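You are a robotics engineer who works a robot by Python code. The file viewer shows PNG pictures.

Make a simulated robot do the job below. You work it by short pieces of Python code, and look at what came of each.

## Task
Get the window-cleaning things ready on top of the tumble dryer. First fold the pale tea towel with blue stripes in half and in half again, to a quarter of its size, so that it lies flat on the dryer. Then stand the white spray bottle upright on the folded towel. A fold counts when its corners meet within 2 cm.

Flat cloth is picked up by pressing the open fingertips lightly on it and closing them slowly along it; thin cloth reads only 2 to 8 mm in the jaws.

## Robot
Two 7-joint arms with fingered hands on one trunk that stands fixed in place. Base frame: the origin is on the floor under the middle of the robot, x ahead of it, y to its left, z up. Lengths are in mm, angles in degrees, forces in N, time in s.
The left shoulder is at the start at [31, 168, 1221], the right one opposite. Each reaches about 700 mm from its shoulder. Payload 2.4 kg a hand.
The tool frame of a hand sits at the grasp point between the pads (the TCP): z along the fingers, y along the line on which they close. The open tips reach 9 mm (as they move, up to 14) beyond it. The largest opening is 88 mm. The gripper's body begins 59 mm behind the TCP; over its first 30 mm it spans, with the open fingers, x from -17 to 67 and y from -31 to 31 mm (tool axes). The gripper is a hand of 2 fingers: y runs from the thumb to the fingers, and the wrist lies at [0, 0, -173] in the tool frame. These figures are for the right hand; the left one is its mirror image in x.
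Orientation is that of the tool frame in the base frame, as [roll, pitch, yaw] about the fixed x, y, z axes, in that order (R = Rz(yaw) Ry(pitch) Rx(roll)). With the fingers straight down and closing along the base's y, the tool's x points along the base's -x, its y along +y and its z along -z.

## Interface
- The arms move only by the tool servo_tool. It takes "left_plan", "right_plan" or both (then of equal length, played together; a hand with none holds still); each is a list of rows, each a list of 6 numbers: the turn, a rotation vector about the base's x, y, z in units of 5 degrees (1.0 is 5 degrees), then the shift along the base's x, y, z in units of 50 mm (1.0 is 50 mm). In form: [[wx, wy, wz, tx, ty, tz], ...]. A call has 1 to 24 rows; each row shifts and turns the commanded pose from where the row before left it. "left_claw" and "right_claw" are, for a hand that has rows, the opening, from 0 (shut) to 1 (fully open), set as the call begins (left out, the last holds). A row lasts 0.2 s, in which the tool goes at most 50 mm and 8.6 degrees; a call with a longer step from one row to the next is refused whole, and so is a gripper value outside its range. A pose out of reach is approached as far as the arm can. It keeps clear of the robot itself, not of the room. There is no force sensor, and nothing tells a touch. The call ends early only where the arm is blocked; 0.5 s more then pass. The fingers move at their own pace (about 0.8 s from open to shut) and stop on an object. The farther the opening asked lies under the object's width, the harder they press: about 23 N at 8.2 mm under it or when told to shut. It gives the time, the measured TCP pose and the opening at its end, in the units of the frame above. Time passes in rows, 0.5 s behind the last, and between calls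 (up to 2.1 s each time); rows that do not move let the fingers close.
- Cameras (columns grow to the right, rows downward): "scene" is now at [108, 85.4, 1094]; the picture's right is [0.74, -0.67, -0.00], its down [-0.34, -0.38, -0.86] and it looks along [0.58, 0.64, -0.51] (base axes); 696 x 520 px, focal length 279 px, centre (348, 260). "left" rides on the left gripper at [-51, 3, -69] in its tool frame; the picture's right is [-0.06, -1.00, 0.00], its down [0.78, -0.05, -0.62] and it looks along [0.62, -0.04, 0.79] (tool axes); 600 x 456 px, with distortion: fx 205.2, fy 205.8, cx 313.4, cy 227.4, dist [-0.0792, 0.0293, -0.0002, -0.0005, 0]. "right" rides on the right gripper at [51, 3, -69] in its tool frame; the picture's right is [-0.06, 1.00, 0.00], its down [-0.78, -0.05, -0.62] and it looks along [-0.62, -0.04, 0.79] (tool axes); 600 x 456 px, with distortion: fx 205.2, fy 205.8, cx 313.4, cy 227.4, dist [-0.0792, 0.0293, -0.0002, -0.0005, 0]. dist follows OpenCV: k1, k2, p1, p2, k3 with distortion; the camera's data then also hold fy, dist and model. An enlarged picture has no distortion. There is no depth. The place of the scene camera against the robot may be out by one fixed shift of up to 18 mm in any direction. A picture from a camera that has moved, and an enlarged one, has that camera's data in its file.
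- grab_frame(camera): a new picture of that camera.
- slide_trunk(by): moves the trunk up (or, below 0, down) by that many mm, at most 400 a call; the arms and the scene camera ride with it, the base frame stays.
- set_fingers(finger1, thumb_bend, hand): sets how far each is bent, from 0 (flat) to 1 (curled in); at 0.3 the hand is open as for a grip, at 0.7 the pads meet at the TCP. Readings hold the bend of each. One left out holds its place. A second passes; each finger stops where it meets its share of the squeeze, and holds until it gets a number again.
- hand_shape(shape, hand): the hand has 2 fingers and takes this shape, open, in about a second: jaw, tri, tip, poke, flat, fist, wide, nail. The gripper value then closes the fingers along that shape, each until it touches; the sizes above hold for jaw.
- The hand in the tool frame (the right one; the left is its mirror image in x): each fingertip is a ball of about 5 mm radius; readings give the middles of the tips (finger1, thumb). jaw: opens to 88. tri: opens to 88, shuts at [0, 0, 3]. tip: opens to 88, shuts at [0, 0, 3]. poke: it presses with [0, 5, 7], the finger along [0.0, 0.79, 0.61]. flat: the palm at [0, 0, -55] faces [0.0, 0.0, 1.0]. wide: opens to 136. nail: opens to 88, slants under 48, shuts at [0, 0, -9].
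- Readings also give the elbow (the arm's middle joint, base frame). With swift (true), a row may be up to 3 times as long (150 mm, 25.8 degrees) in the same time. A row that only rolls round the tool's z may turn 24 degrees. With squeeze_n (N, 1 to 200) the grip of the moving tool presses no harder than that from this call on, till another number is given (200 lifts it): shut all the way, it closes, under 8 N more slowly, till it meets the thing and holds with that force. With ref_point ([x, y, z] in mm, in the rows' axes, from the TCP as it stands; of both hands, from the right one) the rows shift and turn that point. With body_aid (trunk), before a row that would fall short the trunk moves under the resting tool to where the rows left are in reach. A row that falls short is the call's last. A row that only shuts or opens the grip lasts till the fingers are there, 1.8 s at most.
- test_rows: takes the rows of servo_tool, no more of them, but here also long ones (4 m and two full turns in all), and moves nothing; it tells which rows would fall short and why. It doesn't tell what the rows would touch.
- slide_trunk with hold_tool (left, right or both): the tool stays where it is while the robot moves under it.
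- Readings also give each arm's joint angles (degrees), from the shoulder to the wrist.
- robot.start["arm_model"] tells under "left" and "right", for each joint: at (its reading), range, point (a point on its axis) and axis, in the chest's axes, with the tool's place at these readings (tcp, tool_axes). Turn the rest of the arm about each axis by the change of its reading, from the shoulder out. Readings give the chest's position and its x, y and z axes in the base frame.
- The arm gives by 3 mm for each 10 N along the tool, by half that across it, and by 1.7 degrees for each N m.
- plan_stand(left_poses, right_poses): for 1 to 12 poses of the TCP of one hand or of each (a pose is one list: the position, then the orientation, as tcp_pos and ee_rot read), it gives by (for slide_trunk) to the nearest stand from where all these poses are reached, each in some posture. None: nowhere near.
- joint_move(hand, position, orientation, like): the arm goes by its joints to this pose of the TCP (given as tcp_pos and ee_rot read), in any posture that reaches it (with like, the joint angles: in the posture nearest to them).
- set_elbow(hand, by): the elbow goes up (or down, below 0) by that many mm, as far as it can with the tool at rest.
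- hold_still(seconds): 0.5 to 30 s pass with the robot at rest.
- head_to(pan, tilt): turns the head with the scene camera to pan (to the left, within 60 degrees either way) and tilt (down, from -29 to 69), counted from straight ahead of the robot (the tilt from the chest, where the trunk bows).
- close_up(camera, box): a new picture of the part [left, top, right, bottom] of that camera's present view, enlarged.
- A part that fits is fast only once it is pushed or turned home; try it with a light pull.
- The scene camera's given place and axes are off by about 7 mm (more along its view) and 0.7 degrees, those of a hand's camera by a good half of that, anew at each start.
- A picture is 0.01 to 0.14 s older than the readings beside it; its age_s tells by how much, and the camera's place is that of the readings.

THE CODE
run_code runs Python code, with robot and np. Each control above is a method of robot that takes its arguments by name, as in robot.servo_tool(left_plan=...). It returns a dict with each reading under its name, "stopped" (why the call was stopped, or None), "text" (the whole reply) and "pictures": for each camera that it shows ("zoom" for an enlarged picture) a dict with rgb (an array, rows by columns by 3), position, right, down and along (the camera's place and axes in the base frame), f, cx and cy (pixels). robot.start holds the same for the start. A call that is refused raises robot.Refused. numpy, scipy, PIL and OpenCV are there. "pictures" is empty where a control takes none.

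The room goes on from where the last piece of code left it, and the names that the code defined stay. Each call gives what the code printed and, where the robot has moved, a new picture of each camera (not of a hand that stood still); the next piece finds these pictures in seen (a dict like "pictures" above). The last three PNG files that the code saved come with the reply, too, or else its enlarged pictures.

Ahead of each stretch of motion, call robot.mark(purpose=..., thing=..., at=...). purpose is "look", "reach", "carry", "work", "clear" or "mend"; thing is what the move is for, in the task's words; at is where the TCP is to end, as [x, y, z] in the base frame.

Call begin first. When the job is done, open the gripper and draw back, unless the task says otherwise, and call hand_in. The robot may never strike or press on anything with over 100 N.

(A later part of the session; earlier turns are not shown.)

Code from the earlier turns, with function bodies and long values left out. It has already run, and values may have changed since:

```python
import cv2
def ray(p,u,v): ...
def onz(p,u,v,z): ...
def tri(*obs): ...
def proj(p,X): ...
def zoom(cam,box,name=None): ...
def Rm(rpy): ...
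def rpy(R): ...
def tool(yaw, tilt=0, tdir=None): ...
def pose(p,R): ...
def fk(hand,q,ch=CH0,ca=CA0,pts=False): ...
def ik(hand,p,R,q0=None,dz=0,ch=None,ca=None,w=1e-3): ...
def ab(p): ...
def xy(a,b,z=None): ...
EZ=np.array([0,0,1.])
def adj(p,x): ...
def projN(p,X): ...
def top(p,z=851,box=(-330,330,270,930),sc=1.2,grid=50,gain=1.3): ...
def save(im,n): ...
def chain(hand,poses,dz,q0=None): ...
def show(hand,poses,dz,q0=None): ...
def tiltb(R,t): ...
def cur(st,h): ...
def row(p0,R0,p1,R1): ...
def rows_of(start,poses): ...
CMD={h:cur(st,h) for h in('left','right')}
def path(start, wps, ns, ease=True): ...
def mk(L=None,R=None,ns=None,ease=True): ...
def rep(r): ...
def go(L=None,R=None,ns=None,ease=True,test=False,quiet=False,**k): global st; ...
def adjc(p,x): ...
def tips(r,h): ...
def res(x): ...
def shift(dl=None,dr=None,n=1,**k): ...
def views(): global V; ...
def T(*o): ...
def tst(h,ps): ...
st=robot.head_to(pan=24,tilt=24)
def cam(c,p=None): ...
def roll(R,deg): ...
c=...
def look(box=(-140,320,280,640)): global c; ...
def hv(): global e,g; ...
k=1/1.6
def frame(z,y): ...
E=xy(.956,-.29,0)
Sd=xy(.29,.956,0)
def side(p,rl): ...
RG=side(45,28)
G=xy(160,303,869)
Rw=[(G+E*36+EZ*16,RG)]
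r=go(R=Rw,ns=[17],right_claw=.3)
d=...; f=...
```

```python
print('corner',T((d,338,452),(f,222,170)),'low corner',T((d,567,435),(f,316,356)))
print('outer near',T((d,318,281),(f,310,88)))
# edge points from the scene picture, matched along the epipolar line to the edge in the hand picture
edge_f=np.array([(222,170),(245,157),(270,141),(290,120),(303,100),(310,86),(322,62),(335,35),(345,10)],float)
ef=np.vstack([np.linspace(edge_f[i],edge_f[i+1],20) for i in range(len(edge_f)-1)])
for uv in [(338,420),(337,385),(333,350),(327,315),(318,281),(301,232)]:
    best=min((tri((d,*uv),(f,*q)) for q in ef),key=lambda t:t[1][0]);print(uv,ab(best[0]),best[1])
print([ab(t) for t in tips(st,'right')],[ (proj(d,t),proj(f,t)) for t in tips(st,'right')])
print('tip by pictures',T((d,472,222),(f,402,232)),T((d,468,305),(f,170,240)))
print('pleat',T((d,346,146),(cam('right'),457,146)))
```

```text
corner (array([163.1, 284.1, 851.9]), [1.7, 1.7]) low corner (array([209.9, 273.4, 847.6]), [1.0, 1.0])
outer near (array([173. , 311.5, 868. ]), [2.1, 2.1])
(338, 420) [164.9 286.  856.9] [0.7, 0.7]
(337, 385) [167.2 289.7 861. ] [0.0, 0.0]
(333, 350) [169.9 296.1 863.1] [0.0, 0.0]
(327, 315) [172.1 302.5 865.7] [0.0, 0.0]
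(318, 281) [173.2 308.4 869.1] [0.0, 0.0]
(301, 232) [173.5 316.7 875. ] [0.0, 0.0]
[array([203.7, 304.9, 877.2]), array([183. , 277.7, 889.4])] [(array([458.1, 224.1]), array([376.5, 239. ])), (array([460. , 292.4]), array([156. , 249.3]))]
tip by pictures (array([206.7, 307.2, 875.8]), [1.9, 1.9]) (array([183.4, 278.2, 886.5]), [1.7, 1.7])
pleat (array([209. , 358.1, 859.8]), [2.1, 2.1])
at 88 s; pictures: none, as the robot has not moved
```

```python
G=xy(162-1.7,304+1.7,868-.7)
robot.mark(purpose='mend',thing='upper right corner of the tea towel, new grip',at=list(G))
r=go(R=[(G+E*16+EZ*2,RG),(G,RG)],ns=[2,3])
def rv():
    global d,f
    u,v=proj(cam('scene'),cur(st,'right')[0]);u=int(u);v=int(v)
    d=cam('scene',zoom('scene',[u-60,v-50,u+60,v+45]));save(np.clip(d['rgb']*1.3,0,255).astype('u1'),'d.png')
    f=cam('right',zoom('right',[210,130,430,300]));save(np.clip(f['rgb']*1.2,0,255).astype('u1'),'e.png')
rv()
```

```text
left ab [-61.9 384.2 869.9] d [ 1.1 -1.8 -0.1] drot [-0.3  0.4 -0. ] w 0.0 tips [[-0.3, 6.8, 5.6], [-0.1, 0.0, 1.1]] elb [-308.  295. 1093.] q [ -48.   70.   30.  131.   68.  -77. -120.]
right ab [160.7 304.  866.9] d [ 0.4 -1.7 -0.4] drot [-0.1 -0.2  0.3] w 26.3 tips [[0.0, 17.7, 3.7], [0.1, -18.6, 3.6]] elb [330.  22. 999.] q [ 54.  16. -71.  86.  91. -69.  55.]
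t 89.6 stopped None chest [19.7, 1.6, 1161.0]
at 90 s; pictures: scene, right, d.png, e.png
```

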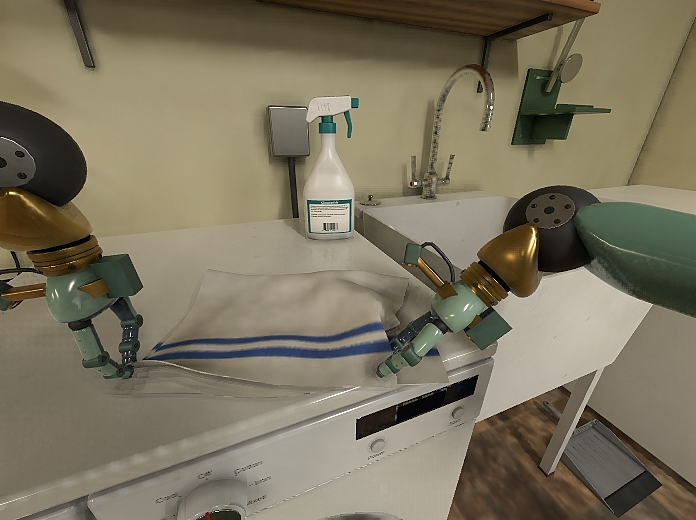

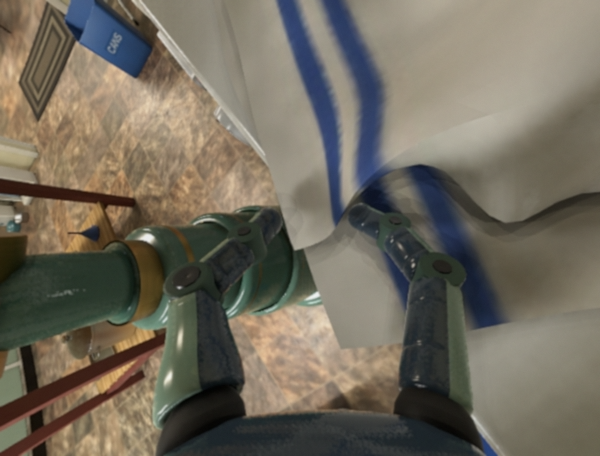

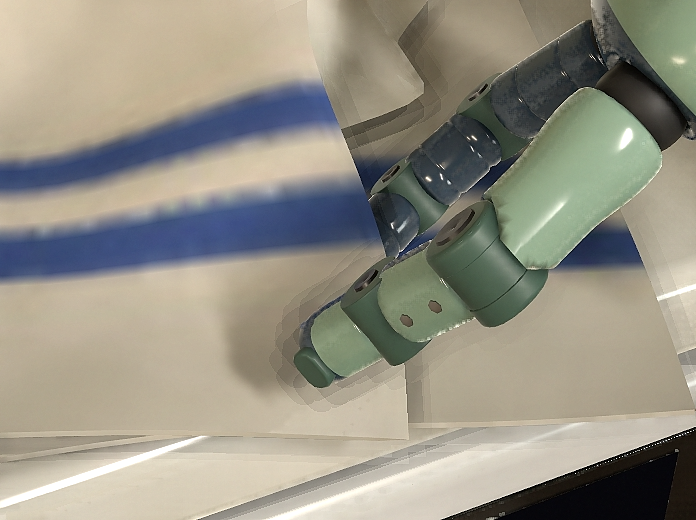

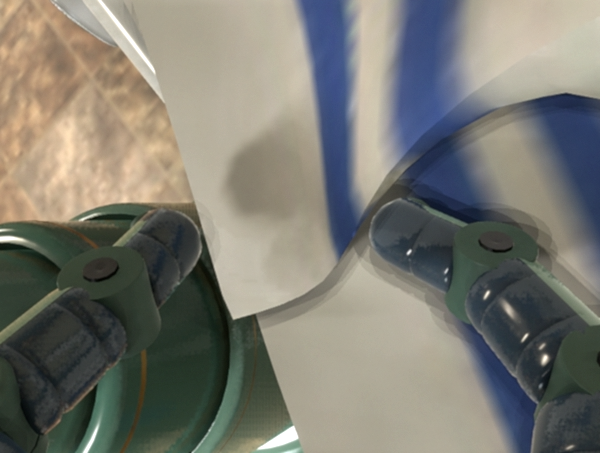

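```python
G=G-E*3
r=go(R=[(G,RG)],ns=[1],quiet=True)
r=go(R=[(G,RG)],ns=[1],right_claw=0,squeeze_n=12)
rv()
```

```text
left ab [-61.9 384.2 869.9] d [ 1.1 -1.8 -0.1] drot [-0.3  0.4 -0. ] w 0.0 tips [[-0.3, 6.8, 5.6], [-0.1, 0.0, 1.1]] elb [-308.  295. 1093.] q [ -48.   70.   30.  131.   68.  -77. -120.]
right ab [158.  305.5 868.2] d [ 0.5 -1.1  0.9] drot [-0.1 -0.2  0.3] w 0.2 tips [[0.0, 7.8, 6.0], [0.7, -4.3, 4.8]] elb [330.  21. 997.] q [ 54.  16. -71.  86.  90. -69.  56.]
t 91.7 stopped None chest [19.7, 1.6, 1161.0]
at 92 s; pictures: scene, right, d.png, e.png
```

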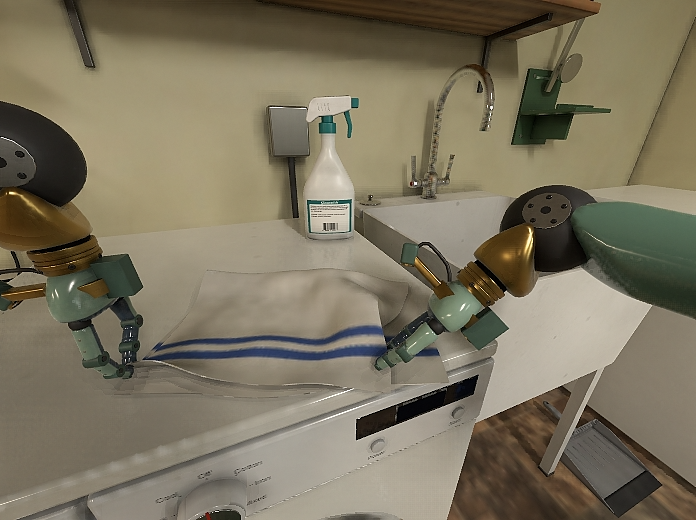

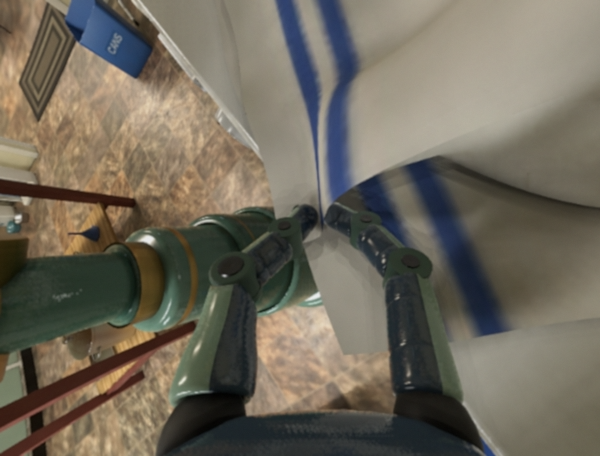

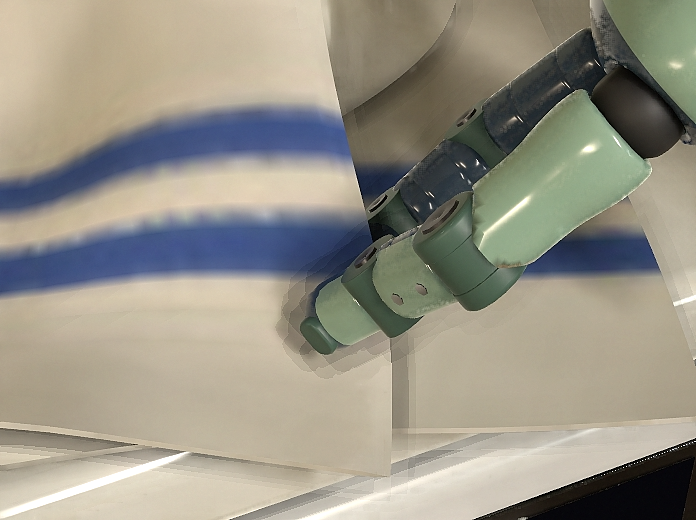

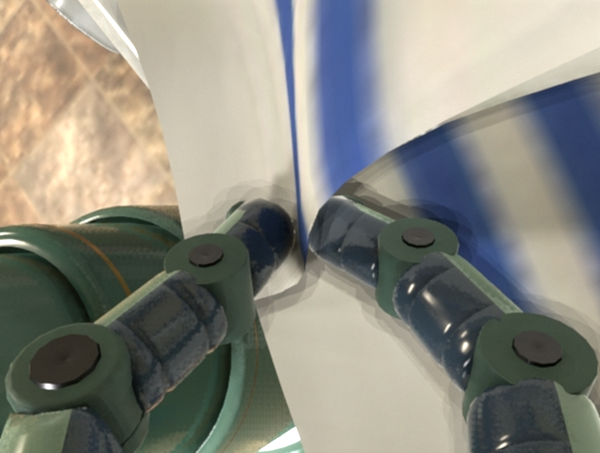

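```python
Rw=[(xy(182,305,888),side(50,50)),(xy(202,305,886),side(55,75))]
robot.mark(purpose='work',thing='tea towel, first fold',at=list(Rw[-1][0]))
r=go(R=Rw,ns=[4,5])
if r: look((-140,320,240,620));hv()
```

```text
left ab [-59.6 382.8 871.6] d [ 3.4 -3.2  1.6] drot [-0.7  0.   0. ] w 0.0 tips [[-0.3, 6.8, 5.6], [-0.1, 0.0, 1.1]] elb [-306.  295. 1093.] q [ -47.   71.   30.  132.   68.  -76. -120.]
right ab [199.1 305.8 884.9] d [-2.9  0.8 -1.1] drot [0.1 0.3 0.4] w 0.2 tips [[0.1, 6.1, 4.7], [0.0, -5.0, 5.8]] elb [ 338.   10. 1000.] q [ 54.  18. -64.  78. 104. -73.  89.]
t 93.9 stopped None chest [19.8, 1.5, 1161.0]
at 94 s; pictures: scene, right, d.png, t.png, h.png
```

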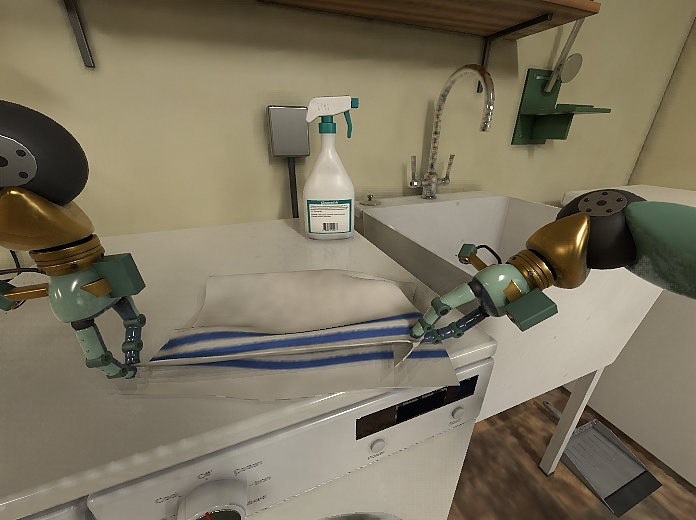

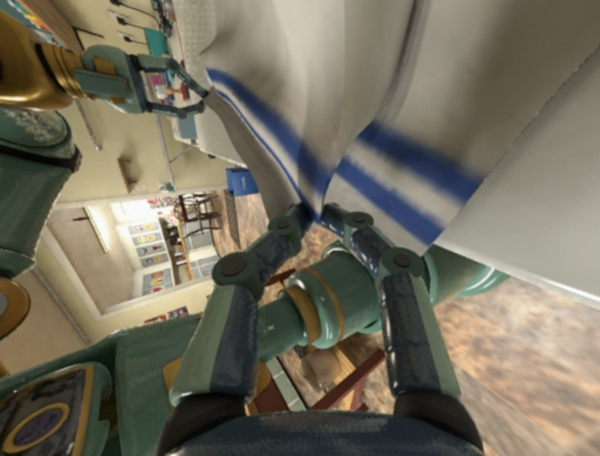

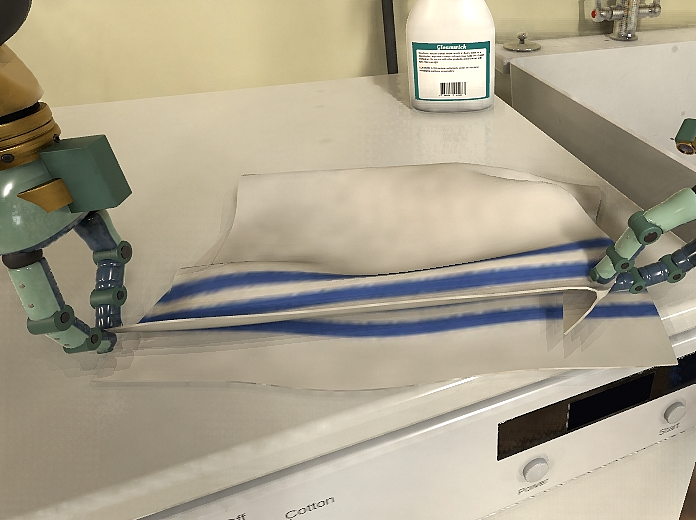

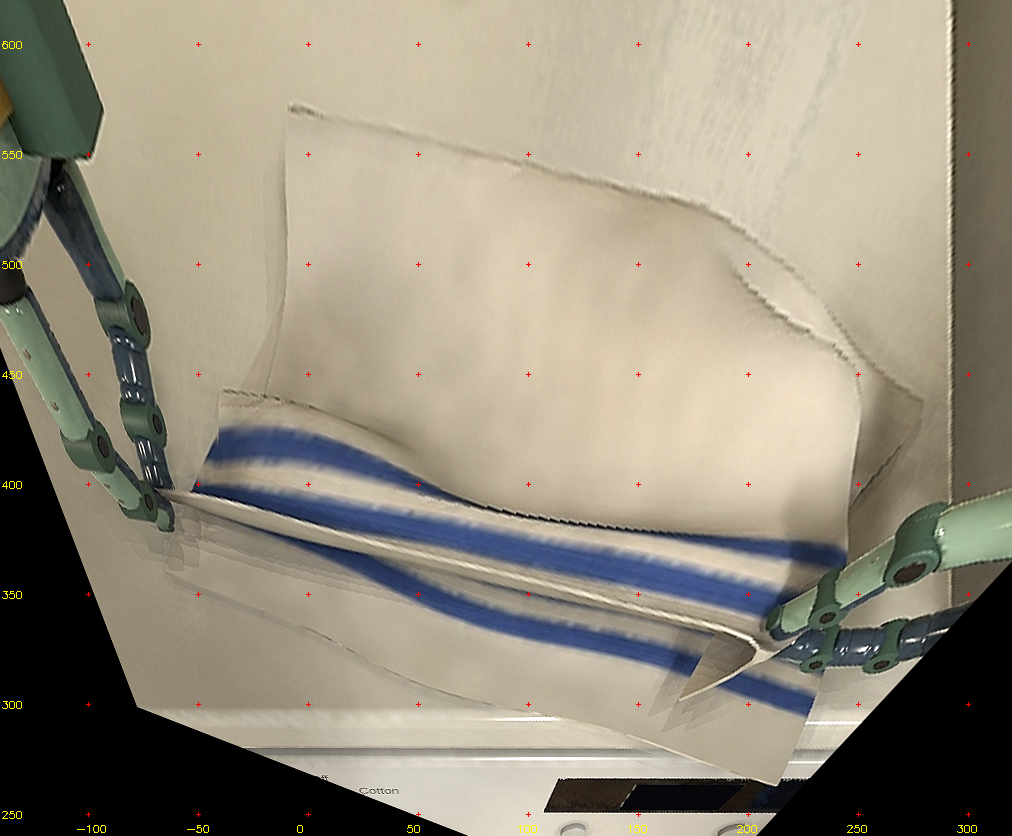

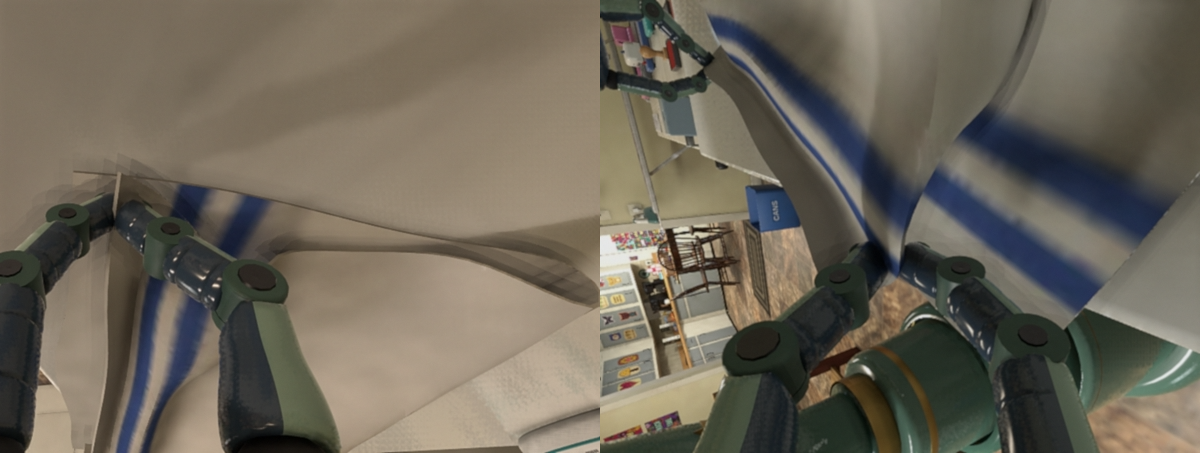

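```python
d=cam('scene',zoom('scene',[370,295,470,385]));save(np.clip(d['rgb']*1.3,0,255).astype('u1'),'d.png')
f=cam('right',zoom('right',[180,60,420,280]));save(np.clip(cv2.resize(f['rgb'],None,fx=1.5,fy=1.5,interpolation=cv2.INTER_CUBIC)*1.3,0,255).astype('u1'),'e.png')
g=cam('left',zoom('left',[250,200,420,380]));save(np.clip(cv2.resize(g['rgb'],None,fx=1.5,fy=1.5,interpolation=cv2.INTER_CUBIC)*1.3,0,255).astype('u1'),'g.png')
```

```text
at 94 s; pictures: d.png, e.png, g.png
```

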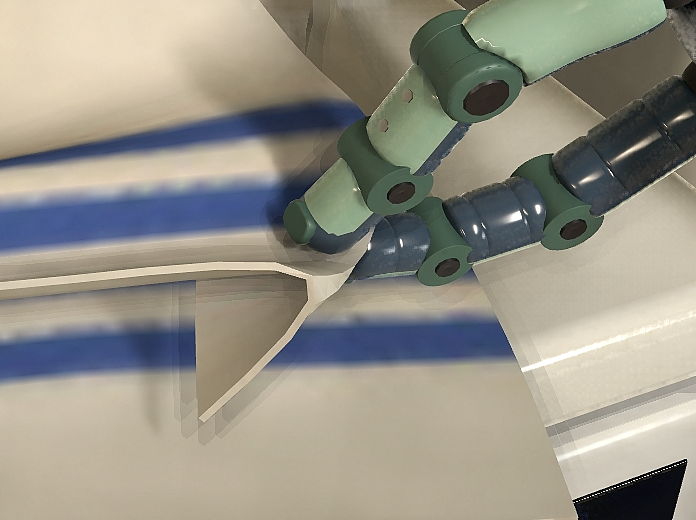

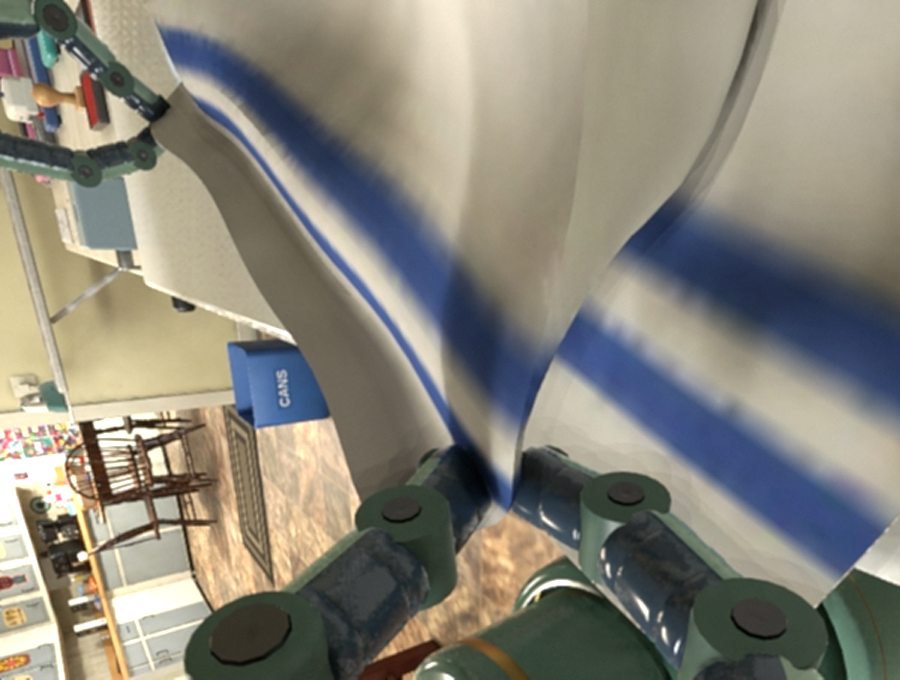

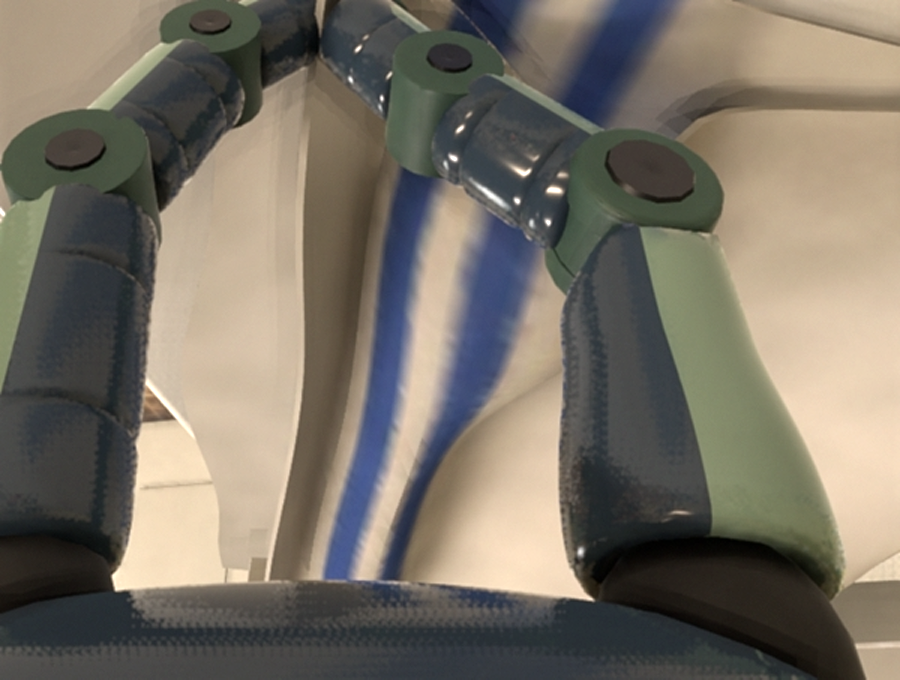

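```python
Lw=[(xy(-55,432,995),tool(-222,26,-12)),(xy(-50,410,1165),tool(-212,33,-22)),(xy(-45,385,1290),tool(-212,36,-25))]
Rw=[(xy(196,368,958),side(60,80)),(xy(166,385,1050),side(68,85)),(xy(126,380,1100),side(75,85))]
robot.mark(purpose='mend',thing='tea towel, free the tucked right corner',at=list(Lw[-1][0]))
r=go(L=Lw,R=Rw,ns=[6,6,6])
```

```text
left ab [ -43.9  382.9 1288.5] d [ 1.1 -2.1 -1.5] drot [ 0.1  0.3 -0. ] w 0.0 tips [[-0.3, 6.8, 5.6], [0.3, 1.8, 1.6]] elb [-269.  348. 1212.] q [ -14.   96.   86.  111.  121. -112.  -80.]
right ab [ 125.3  379.2 1102.1] d [-0.7 -0.8  2.1] drot [0.1 0.2 0.3] w 0.2 tips [[0.3, 7.2, 5.6], [0.0, -5.0, 5.8]] elb [ 316.   94. 1061.] q [ 69.   2. -54.  76. 117. -71. 118.]
t 98.0 stopped None chest [19.9, 1.5, 1161.3]
at 98 s; pictures: scene, right, left
```

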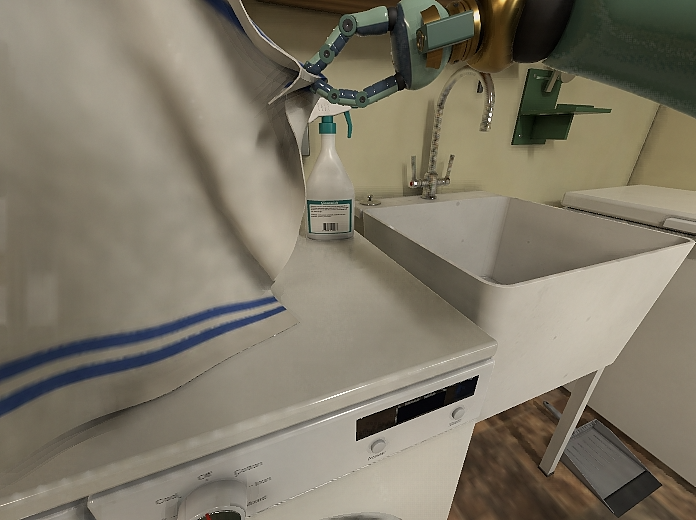

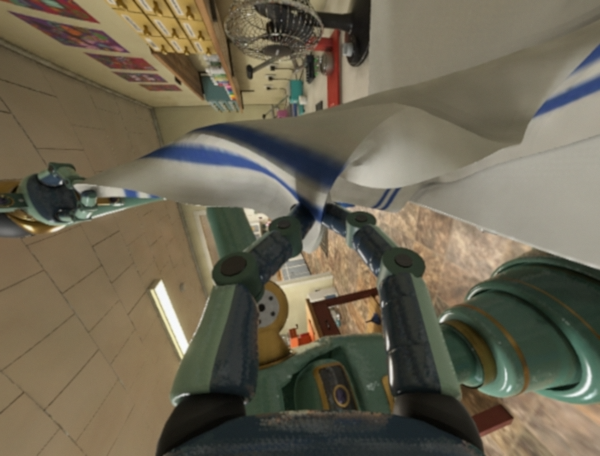

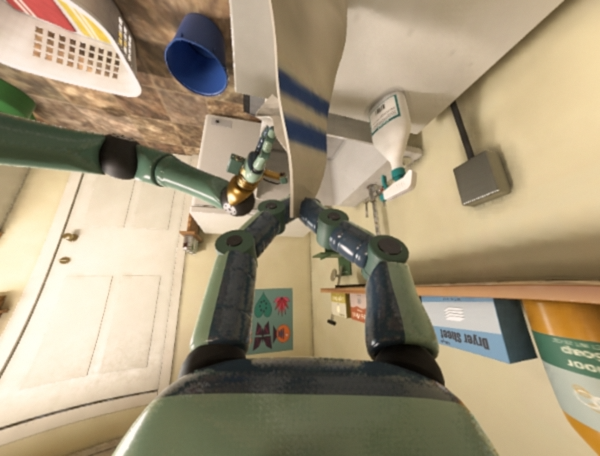

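```python
d=cam('scene',zoom('scene',[220,10,380,190]));save(np.clip(d['rgb']*1.3,0,255).astype('u1'),'d.png')
f=cam('right',zoom('right',[230,120,420,270]));save(np.clip(cv2.resize(f['rgb'],None,fx=1.5,fy=1.5,interpolation=cv2.INTER_CUBIC)*1.2,0,255).astype('u1'),'e.png')
```

```text
at 101 s; pictures: d.png, e.png
```

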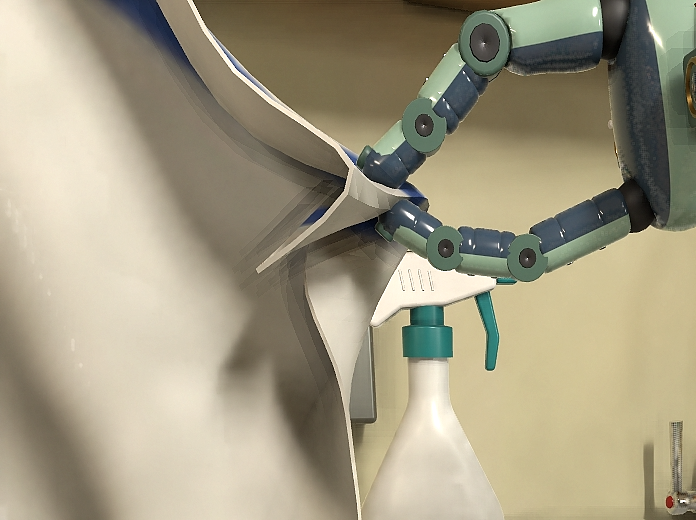

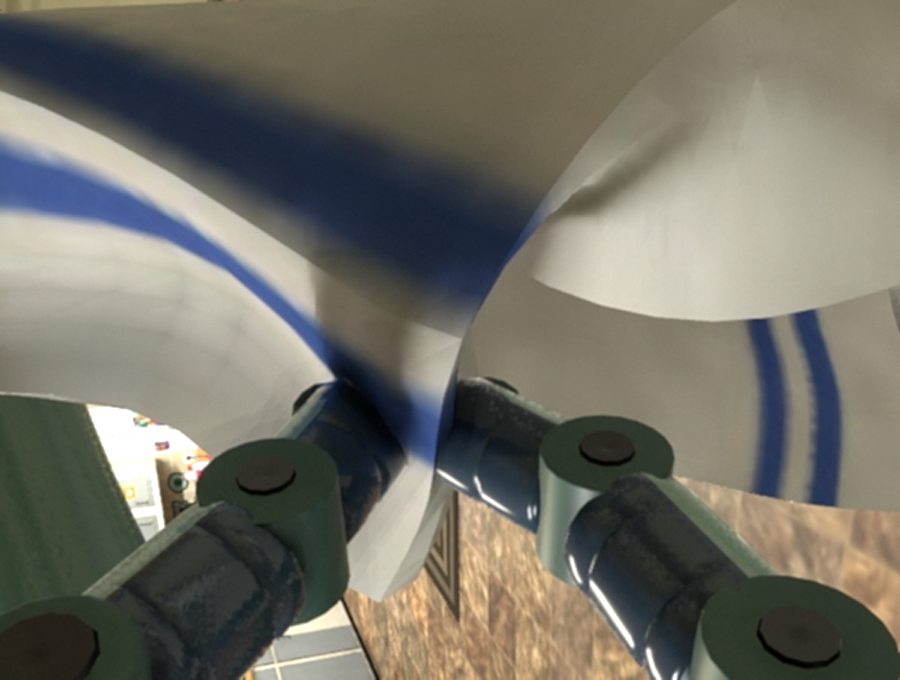

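```python
Rw=[(xy(128,380,1098),side(75,85)),(xy(190,365,1085),side(78,40))]
robot.mark(purpose='mend',thing='tea towel, free the tucked right corner',at=list(Rw[-1][0]))
r=go(R=Rw,ns=[2,7],ease=False,right_claw=.55)
st=robot.hold_still(seconds=1)
F={c_:robot.grab_frame(camera=c_)['pictures'][c_] for c_ in('scene','left','right')}
save(np.hstack([F['left']['rgb'],F['right']['rgb']]),'h.png')
```

```text
left ab [ -44.7  382.7 1289.7] d [ 0.3 -2.3 -0.3] drot [0.1 0.1 0.1] w 0.0 tips [[0.7, 6.6, 5.0], [-0.2, 2.6, 0.7]] elb [-269.  348. 1212.] q [ -14.   96.   86.  111.  121. -112.  -80.]
right ab [ 191.7  363.8 1085. ] d [ 1.7 -1.2  0. ] drot [-0.2 -0.   0.1] w 49.5 tips [[0.3, 30.1, 4.1], [0.1, -29.9, 2.8]] elb [ 323.   75. 1043.] q [ 64.   6. -45.  71. 118. -81.  66.]
t 103.0 stopped None chest [20.3, 1.2, 1161.7]
at 104 s; pictures: scene, right, h.png
```

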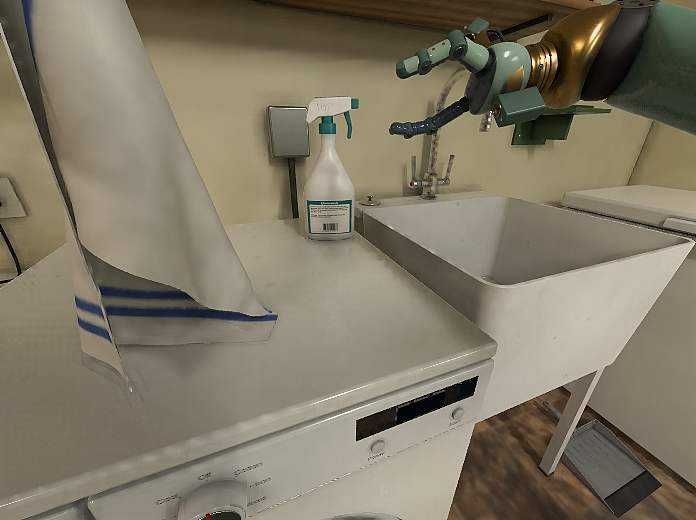

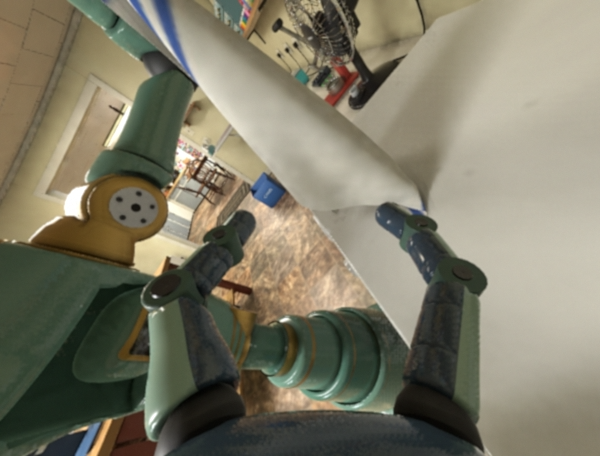

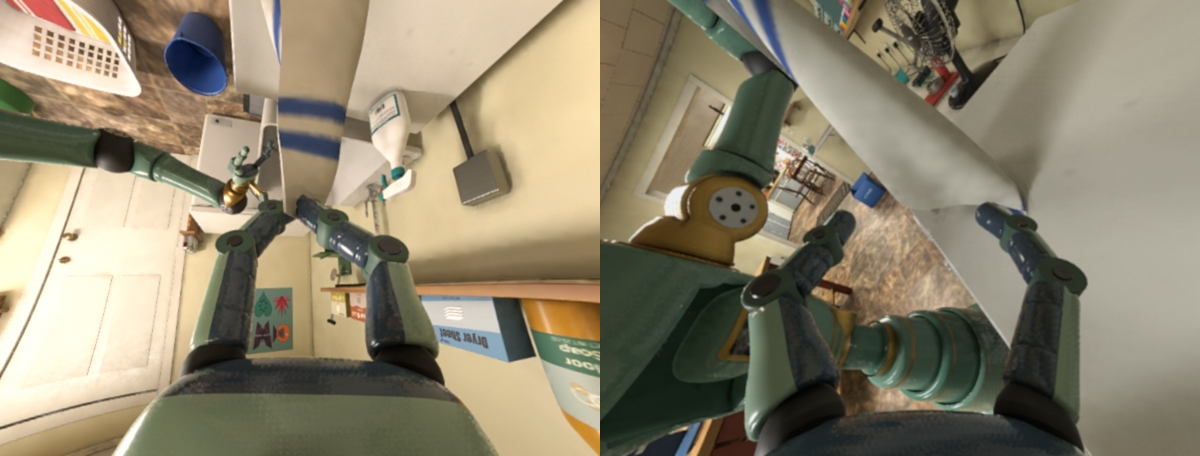

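```python
robot.mark(purpose='look',thing='free corner of the tea towel',at=list(CMD['right'][0]))
st=robot.head_to(pan=48,tilt=8)
```

```text
at 106 s; pictures: scene
```

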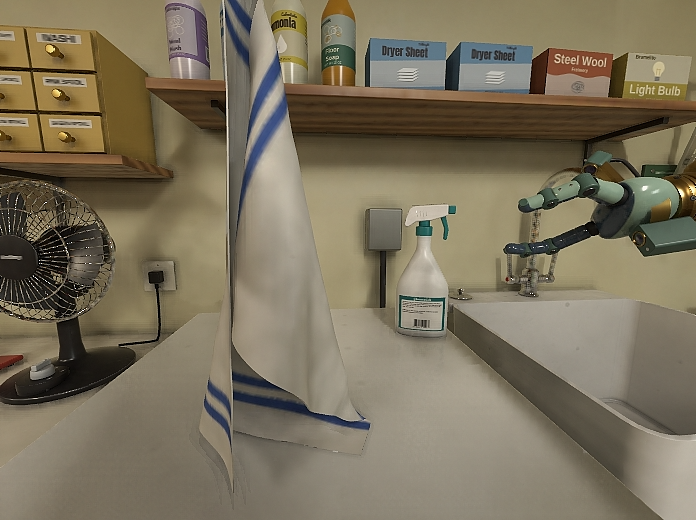

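```python
d=cam('scene',zoom('scene',[170,130,320,400]));save(np.clip(d['rgb']*1.5,0,255).astype('u1'),'d.png')
f=cam('right',zoom('right',[90,0,340,230]));save(np.clip(cv2.resize(f['rgb'],None,fx=1.5,fy=1.5,interpolation=cv2.INTER_CUBIC)*1.2,0,255).astype('u1'),'e.png')
g=cam('left',zoom('left',[220,0,400,230]));save(np.clip(cv2.resize(g['rgb'],None,fx=1.5,fy=1.5,interpolation=cv2.INTER_CUBIC)*1.2,0,255).astype('u1'),'g.png')
```

```text
at 106 s; pictures: d.png, e.png, g.png
```

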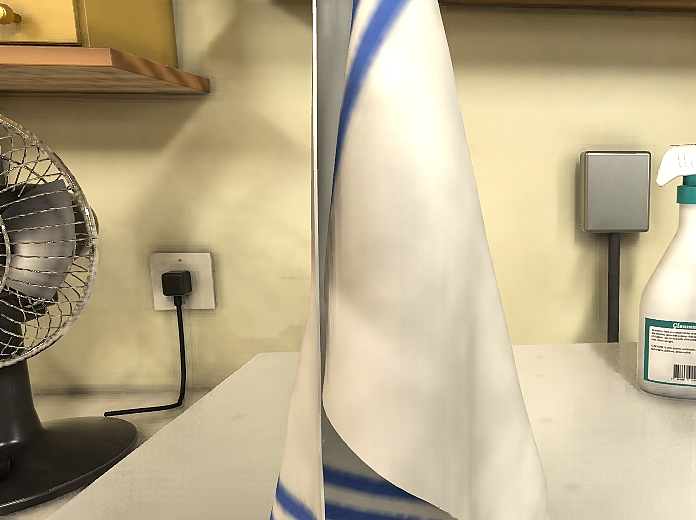

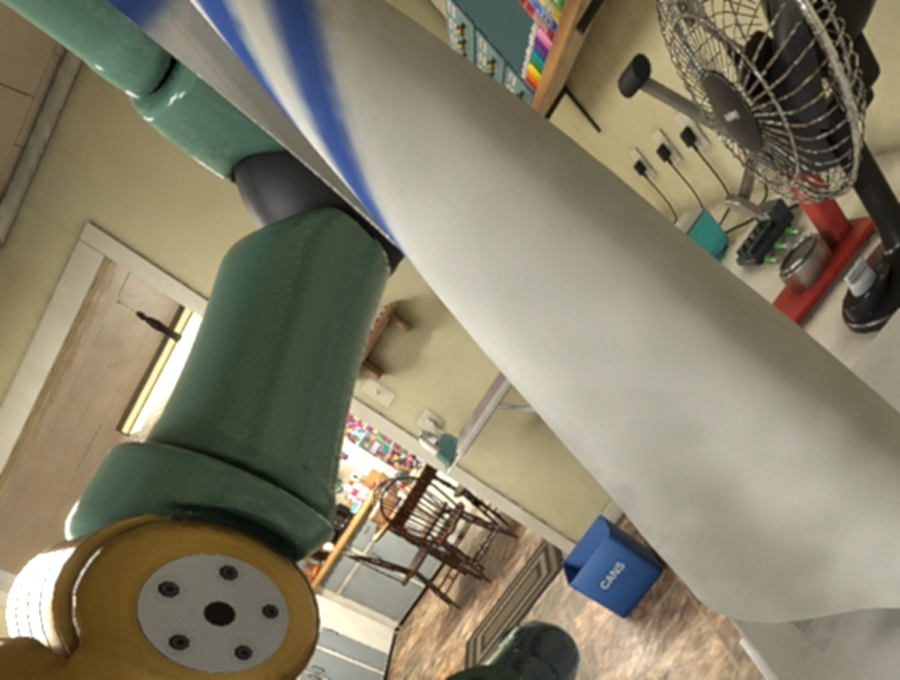

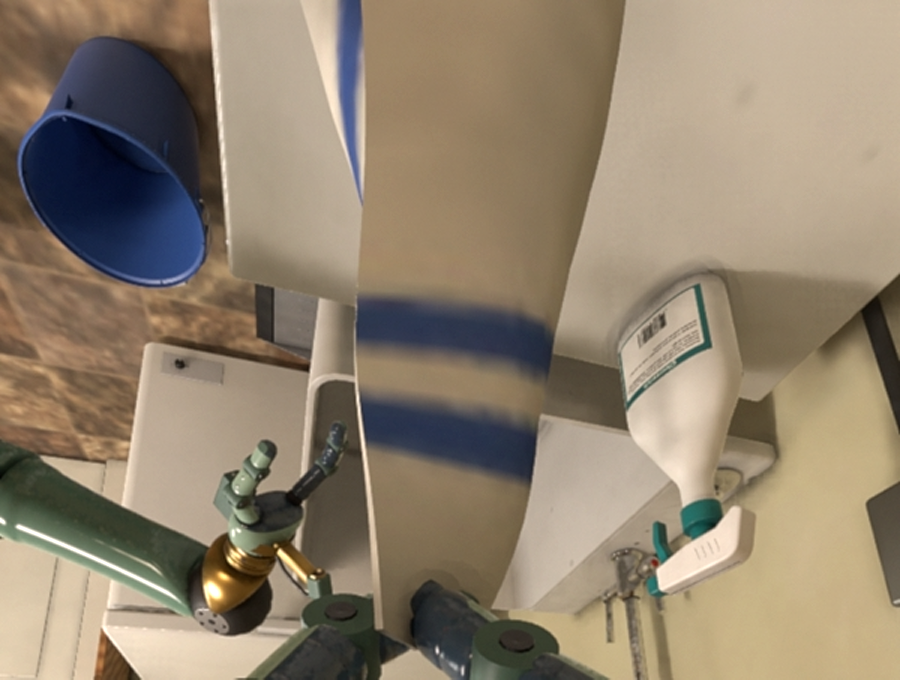

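```python
print('FL approx',[ab(onz(cam('scene'),232,492,z_)) for z_ in(852,870)],'FR',ab(onz(cam('scene'),362,455,852)))
for z_ in(1330,1365):
  for tl,td in((40,-10),(50,0),(55,20),(60,30)):
    print(z_,tl,td,tst('left',[(xy(-5,380,z_-15),tool(-167,(tl+36)/2,(td-25)/2)),(xy(35,375,z_),tool(-122,tl,td))]))
```

```text
FL approx [array([-61., 365., 852.]), array([-54.8, 348.4, 870. ])] FR [ 60.2 393.1 852. ]
1330 40 -10 every row is in reach
1330 50 0 every row is in reach
1330 55 20 every row is in reach
1330 60 30 every row is in reach
1365 40 -10 every row is in reach
1365 50 0 every row is in reach
1365 55 20 every row is in reach
1365 60 30 every row is in reach
at 106 s; pictures: scene
```

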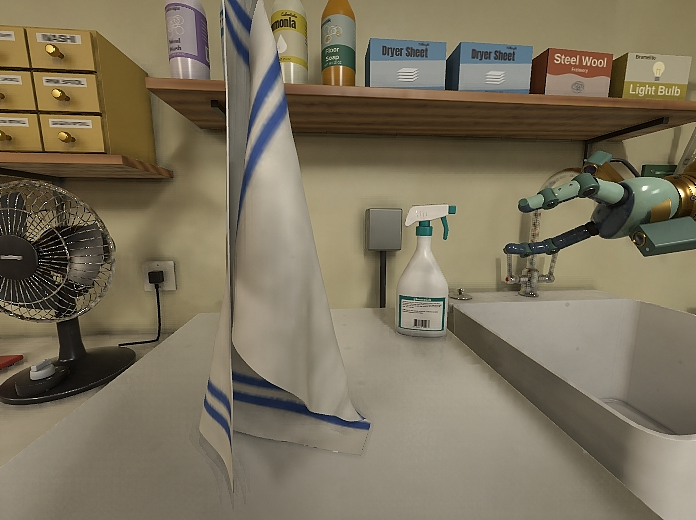

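```python
Lw=[(xy(-5,380,1345),tool(-167,38,-18)),(xy(35,375,1368),tool(-122,40,-10))]
Rw=[(xy(215,358,1030),side(76,20)),(xy(235,352,975),side(74,0))]
robot.mark(purpose='mend',thing='tea towel, take the corner of its long edge',at=list(Rw[-1][0]))
r=go(L=Lw,R=Rw,ns=[7,7])
st=robot.hold_still(seconds=1.5)
```

```text
left ab [  34.4  374.2 1367.9] d [-0.6 -0.8 -0.1] drot [-0.1 -0.1 -0.2] w 0.0 tips [[0.7, 6.6, 5.0], [-0.2, 2.6, 0.7]] elb [-218.  336. 1307.] q [ -13.  119.   83.  100.  115. -105.   13.]
right ab [234.5 352.8 976.7] d [-0.5  0.8  1.7] drot [ 0.1  0.1 -0.1] w 49.5 tips [[0.3, 30.1, 4.1], [0.1, -29.9, 2.8]] elb [ 315.   63. 1012.] q [ 57.   6. -42.  57. 110. -90.   8.]
t 109.3 stopped None chest [20.4, 0.9, 1161.9]
at 111 s; pictures: scene, right, left
```

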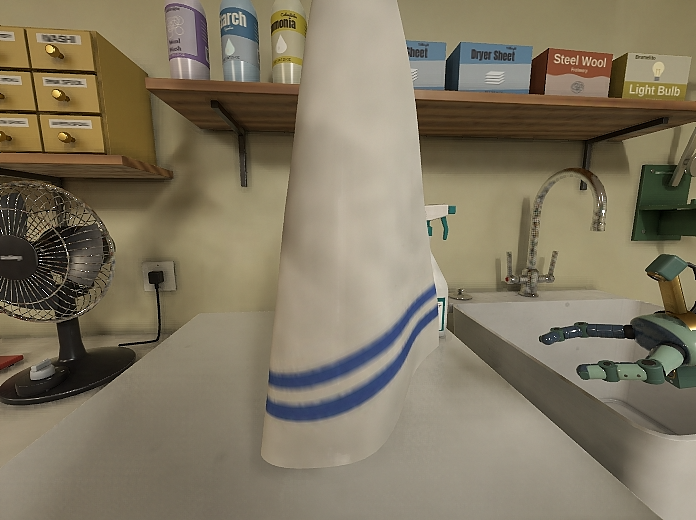

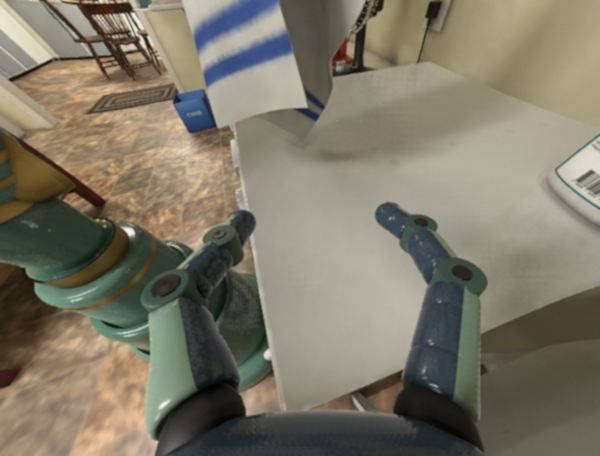

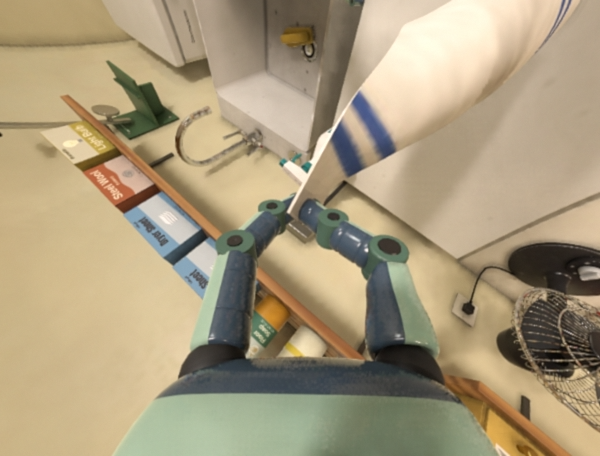

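```python
d=cam('scene',zoom('scene',[340,240,480,440]));save(np.clip(d['rgb']*1.5,0,255).astype('u1'),'d.png')
f=cam('right',zoom('right',[170,0,390,165]));save(np.clip(f['rgb']*1.1,0,255).astype('u1'),'e.png')
```

```text
at 112 s; pictures: d.png, e.png
```

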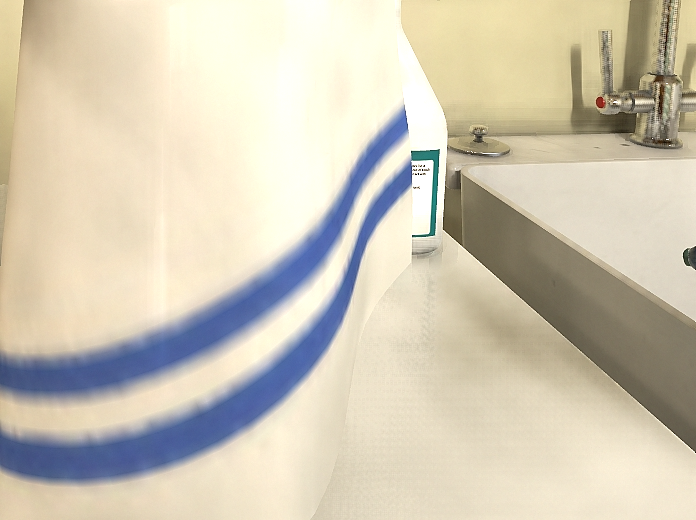

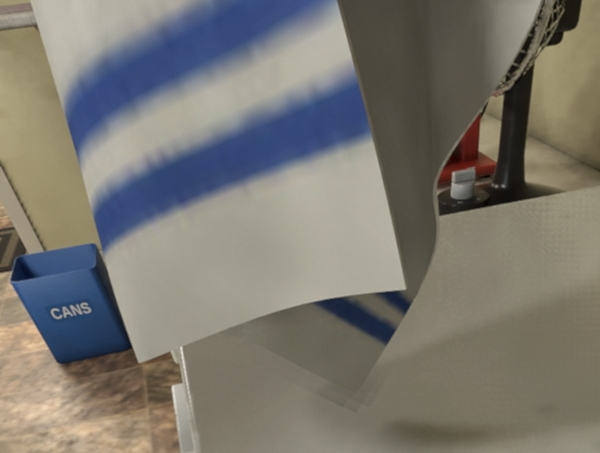

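```python
print('corner',T((d,412,260),(f,405,289)))
print('outer lo',T((d,411,186),(f,371,136)),'outer hi',T((d,411,162),(f,355,68)))
def match(uv,poly,p1,p2):
    poly=np.array(poly,float);ef=np.vstack([np.linspace(poly[i],poly[i+1],40) for i in range(len(poly)-1)])
    best=min((tri((p1,*uv),(p2,*q)) for q in ef),key=lambda t:t[1][0]);return ab(best[0]),best[1]
for uv in [(400,273),(388,288),(372,315),(358,345),(348,395)]:
    print(uv,match(uv,[(405,289),(340,294),(280,311),(210,337),(141,363)],d,f))
for uv in [(395,202),(378,224),(362,262),(350,305)]:
    print(uv,match(uv,[(371,136),(300,156),(230,182),(160,215),(110,250)],d,f))
print([ (ab(t),proj(cam('scene'),t)) for t in tips(st,'right')])
```

```text
corner (array([131. , 390.9, 976.4]), [0.8, 0.8])
outer lo (array([ 126.7,  385. , 1008.3]), [1.4, 1.4]) outer hi (array([ 125.2,  382.7, 1018.9]), [2.2, 2.2])
(400, 273) (array([123.1, 382. , 975. ]), [0.0, 0.0])
(388, 288) (array([116.1, 375. , 973. ]), [0.0, 0.0])
(372, 315) (array([107. , 365.5, 968.4]), [0.1, 0.1])
(358, 345) (array([ 98.8, 355.1, 963.9]), [0.1, 0.1])
(348, 395) (array([ 90.2, 338.2, 957.9]), [0.0, 0.0])
(395, 202) (array([ 115.9,  371.8, 1006.1]), [0.0, 0.0])
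(378, 224) (array([ 106.5,  361.9, 1002.4]), [0.0, 0.0])
(362, 262) (array([ 95.9, 346.1, 997. ]), [0.1, 0.1])
(350, 305) (array([ 87.2, 330.5, 991.5]), [0.1, 0.1])
[(array([239.5, 382.7, 976. ]), array([543.7, 338.7])), (array([223.2, 325. , 976.1]), array([582.4, 370.9]))]
at 112 s; pictures: none, as the robot has not moved
```

```python
def aim(az,p=90,rl=0):
    # right hand pointing along ab-azimuth az, p degrees from straight down; finger1 on the clockwise side, camera on top
    h=xy(np.cos(np.radians(az)),np.sin(np.radians(az)),0);p=np.radians(p);rl=np.radians(rl)
    z=h*np.sin(p)-EZ*np.cos(p);t=EZ*np.sin(p)+h*np.cos(p);sd=np.cross(h,EZ)
    return frame(z,sd*np.cos(rl)-t*np.sin(rl))
print(np.abs(aim(163.1,74,0)-side(74,0)).max())
Lw=[(xy(75,425,1368),tool(-192,40,-10))]
Rw=[(xy(215,318,985),aim(158,78,0))]
r=go(L=Lw,R=Rw,ns=[12])
st=robot.hold_still(seconds=1.5)
```

```text
0.0003843736859812097
left ab [  74.1  421.9 1368. ] d [-0.9 -3.1  0. ] drot [-0.1  0.3 -0.2] w 0.0 tips [[0.7, 6.6, 5.0], [-0.2, 2.6, 0.7]] elb [-183.  350. 1314.] q [ -23.  124.   86.   90.  109. -101.  -64.]
right ab [215.2 315.6 986.4] d [ 0.2 -2.4  1.4] drot [ 0.  -0.1 -0.2] w 49.5 tips [[0.3, 30.1, 4.1], [0.1, -29.9, 2.8]] elb [319.   8. 981.] q [ 46.  15. -41.  81. 112. -80.  18.]
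t 114.6 stopped None chest [20.3, 1.7, 1161.6]
at 116 s; pictures: scene, right, left
```

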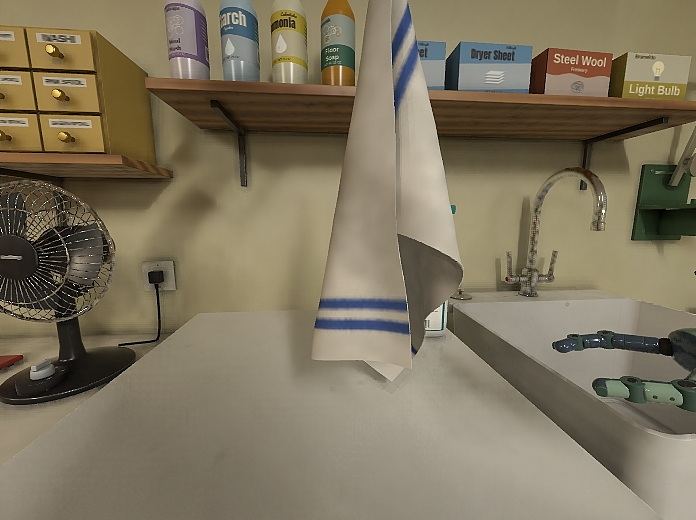

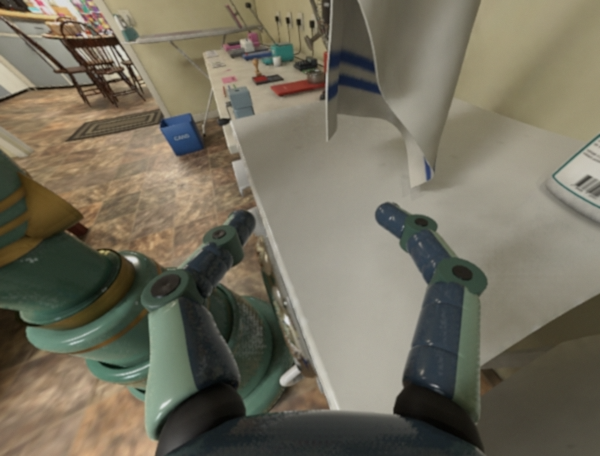

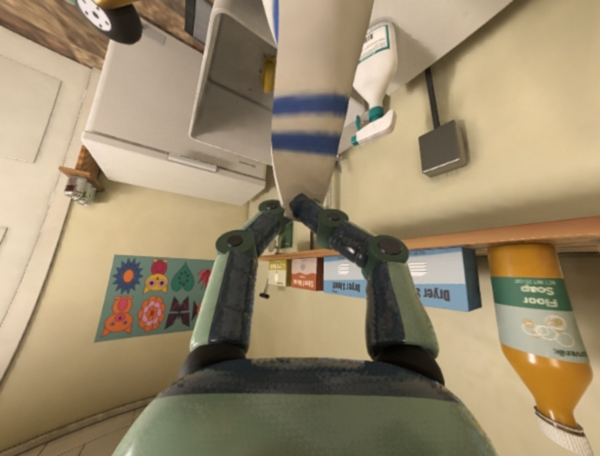

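```python
d=cam('scene',zoom('scene',[300,270,450,400]));save(np.clip(d['rgb']*1.3,0,255).astype('u1'),'d.png')
f=cam('right',zoom('right',[280,30,440,170]));save(np.clip(f['rgb']*1.2,0,255).astype('u1'),'e.png')
print(T((cam('scene'),411,367),(cam('right'),327,141)))
```

```text
(array([104.1, 377.5, 955.2]), [0.1, 0.1])
at 119 s; pictures: d.png, e.png
```

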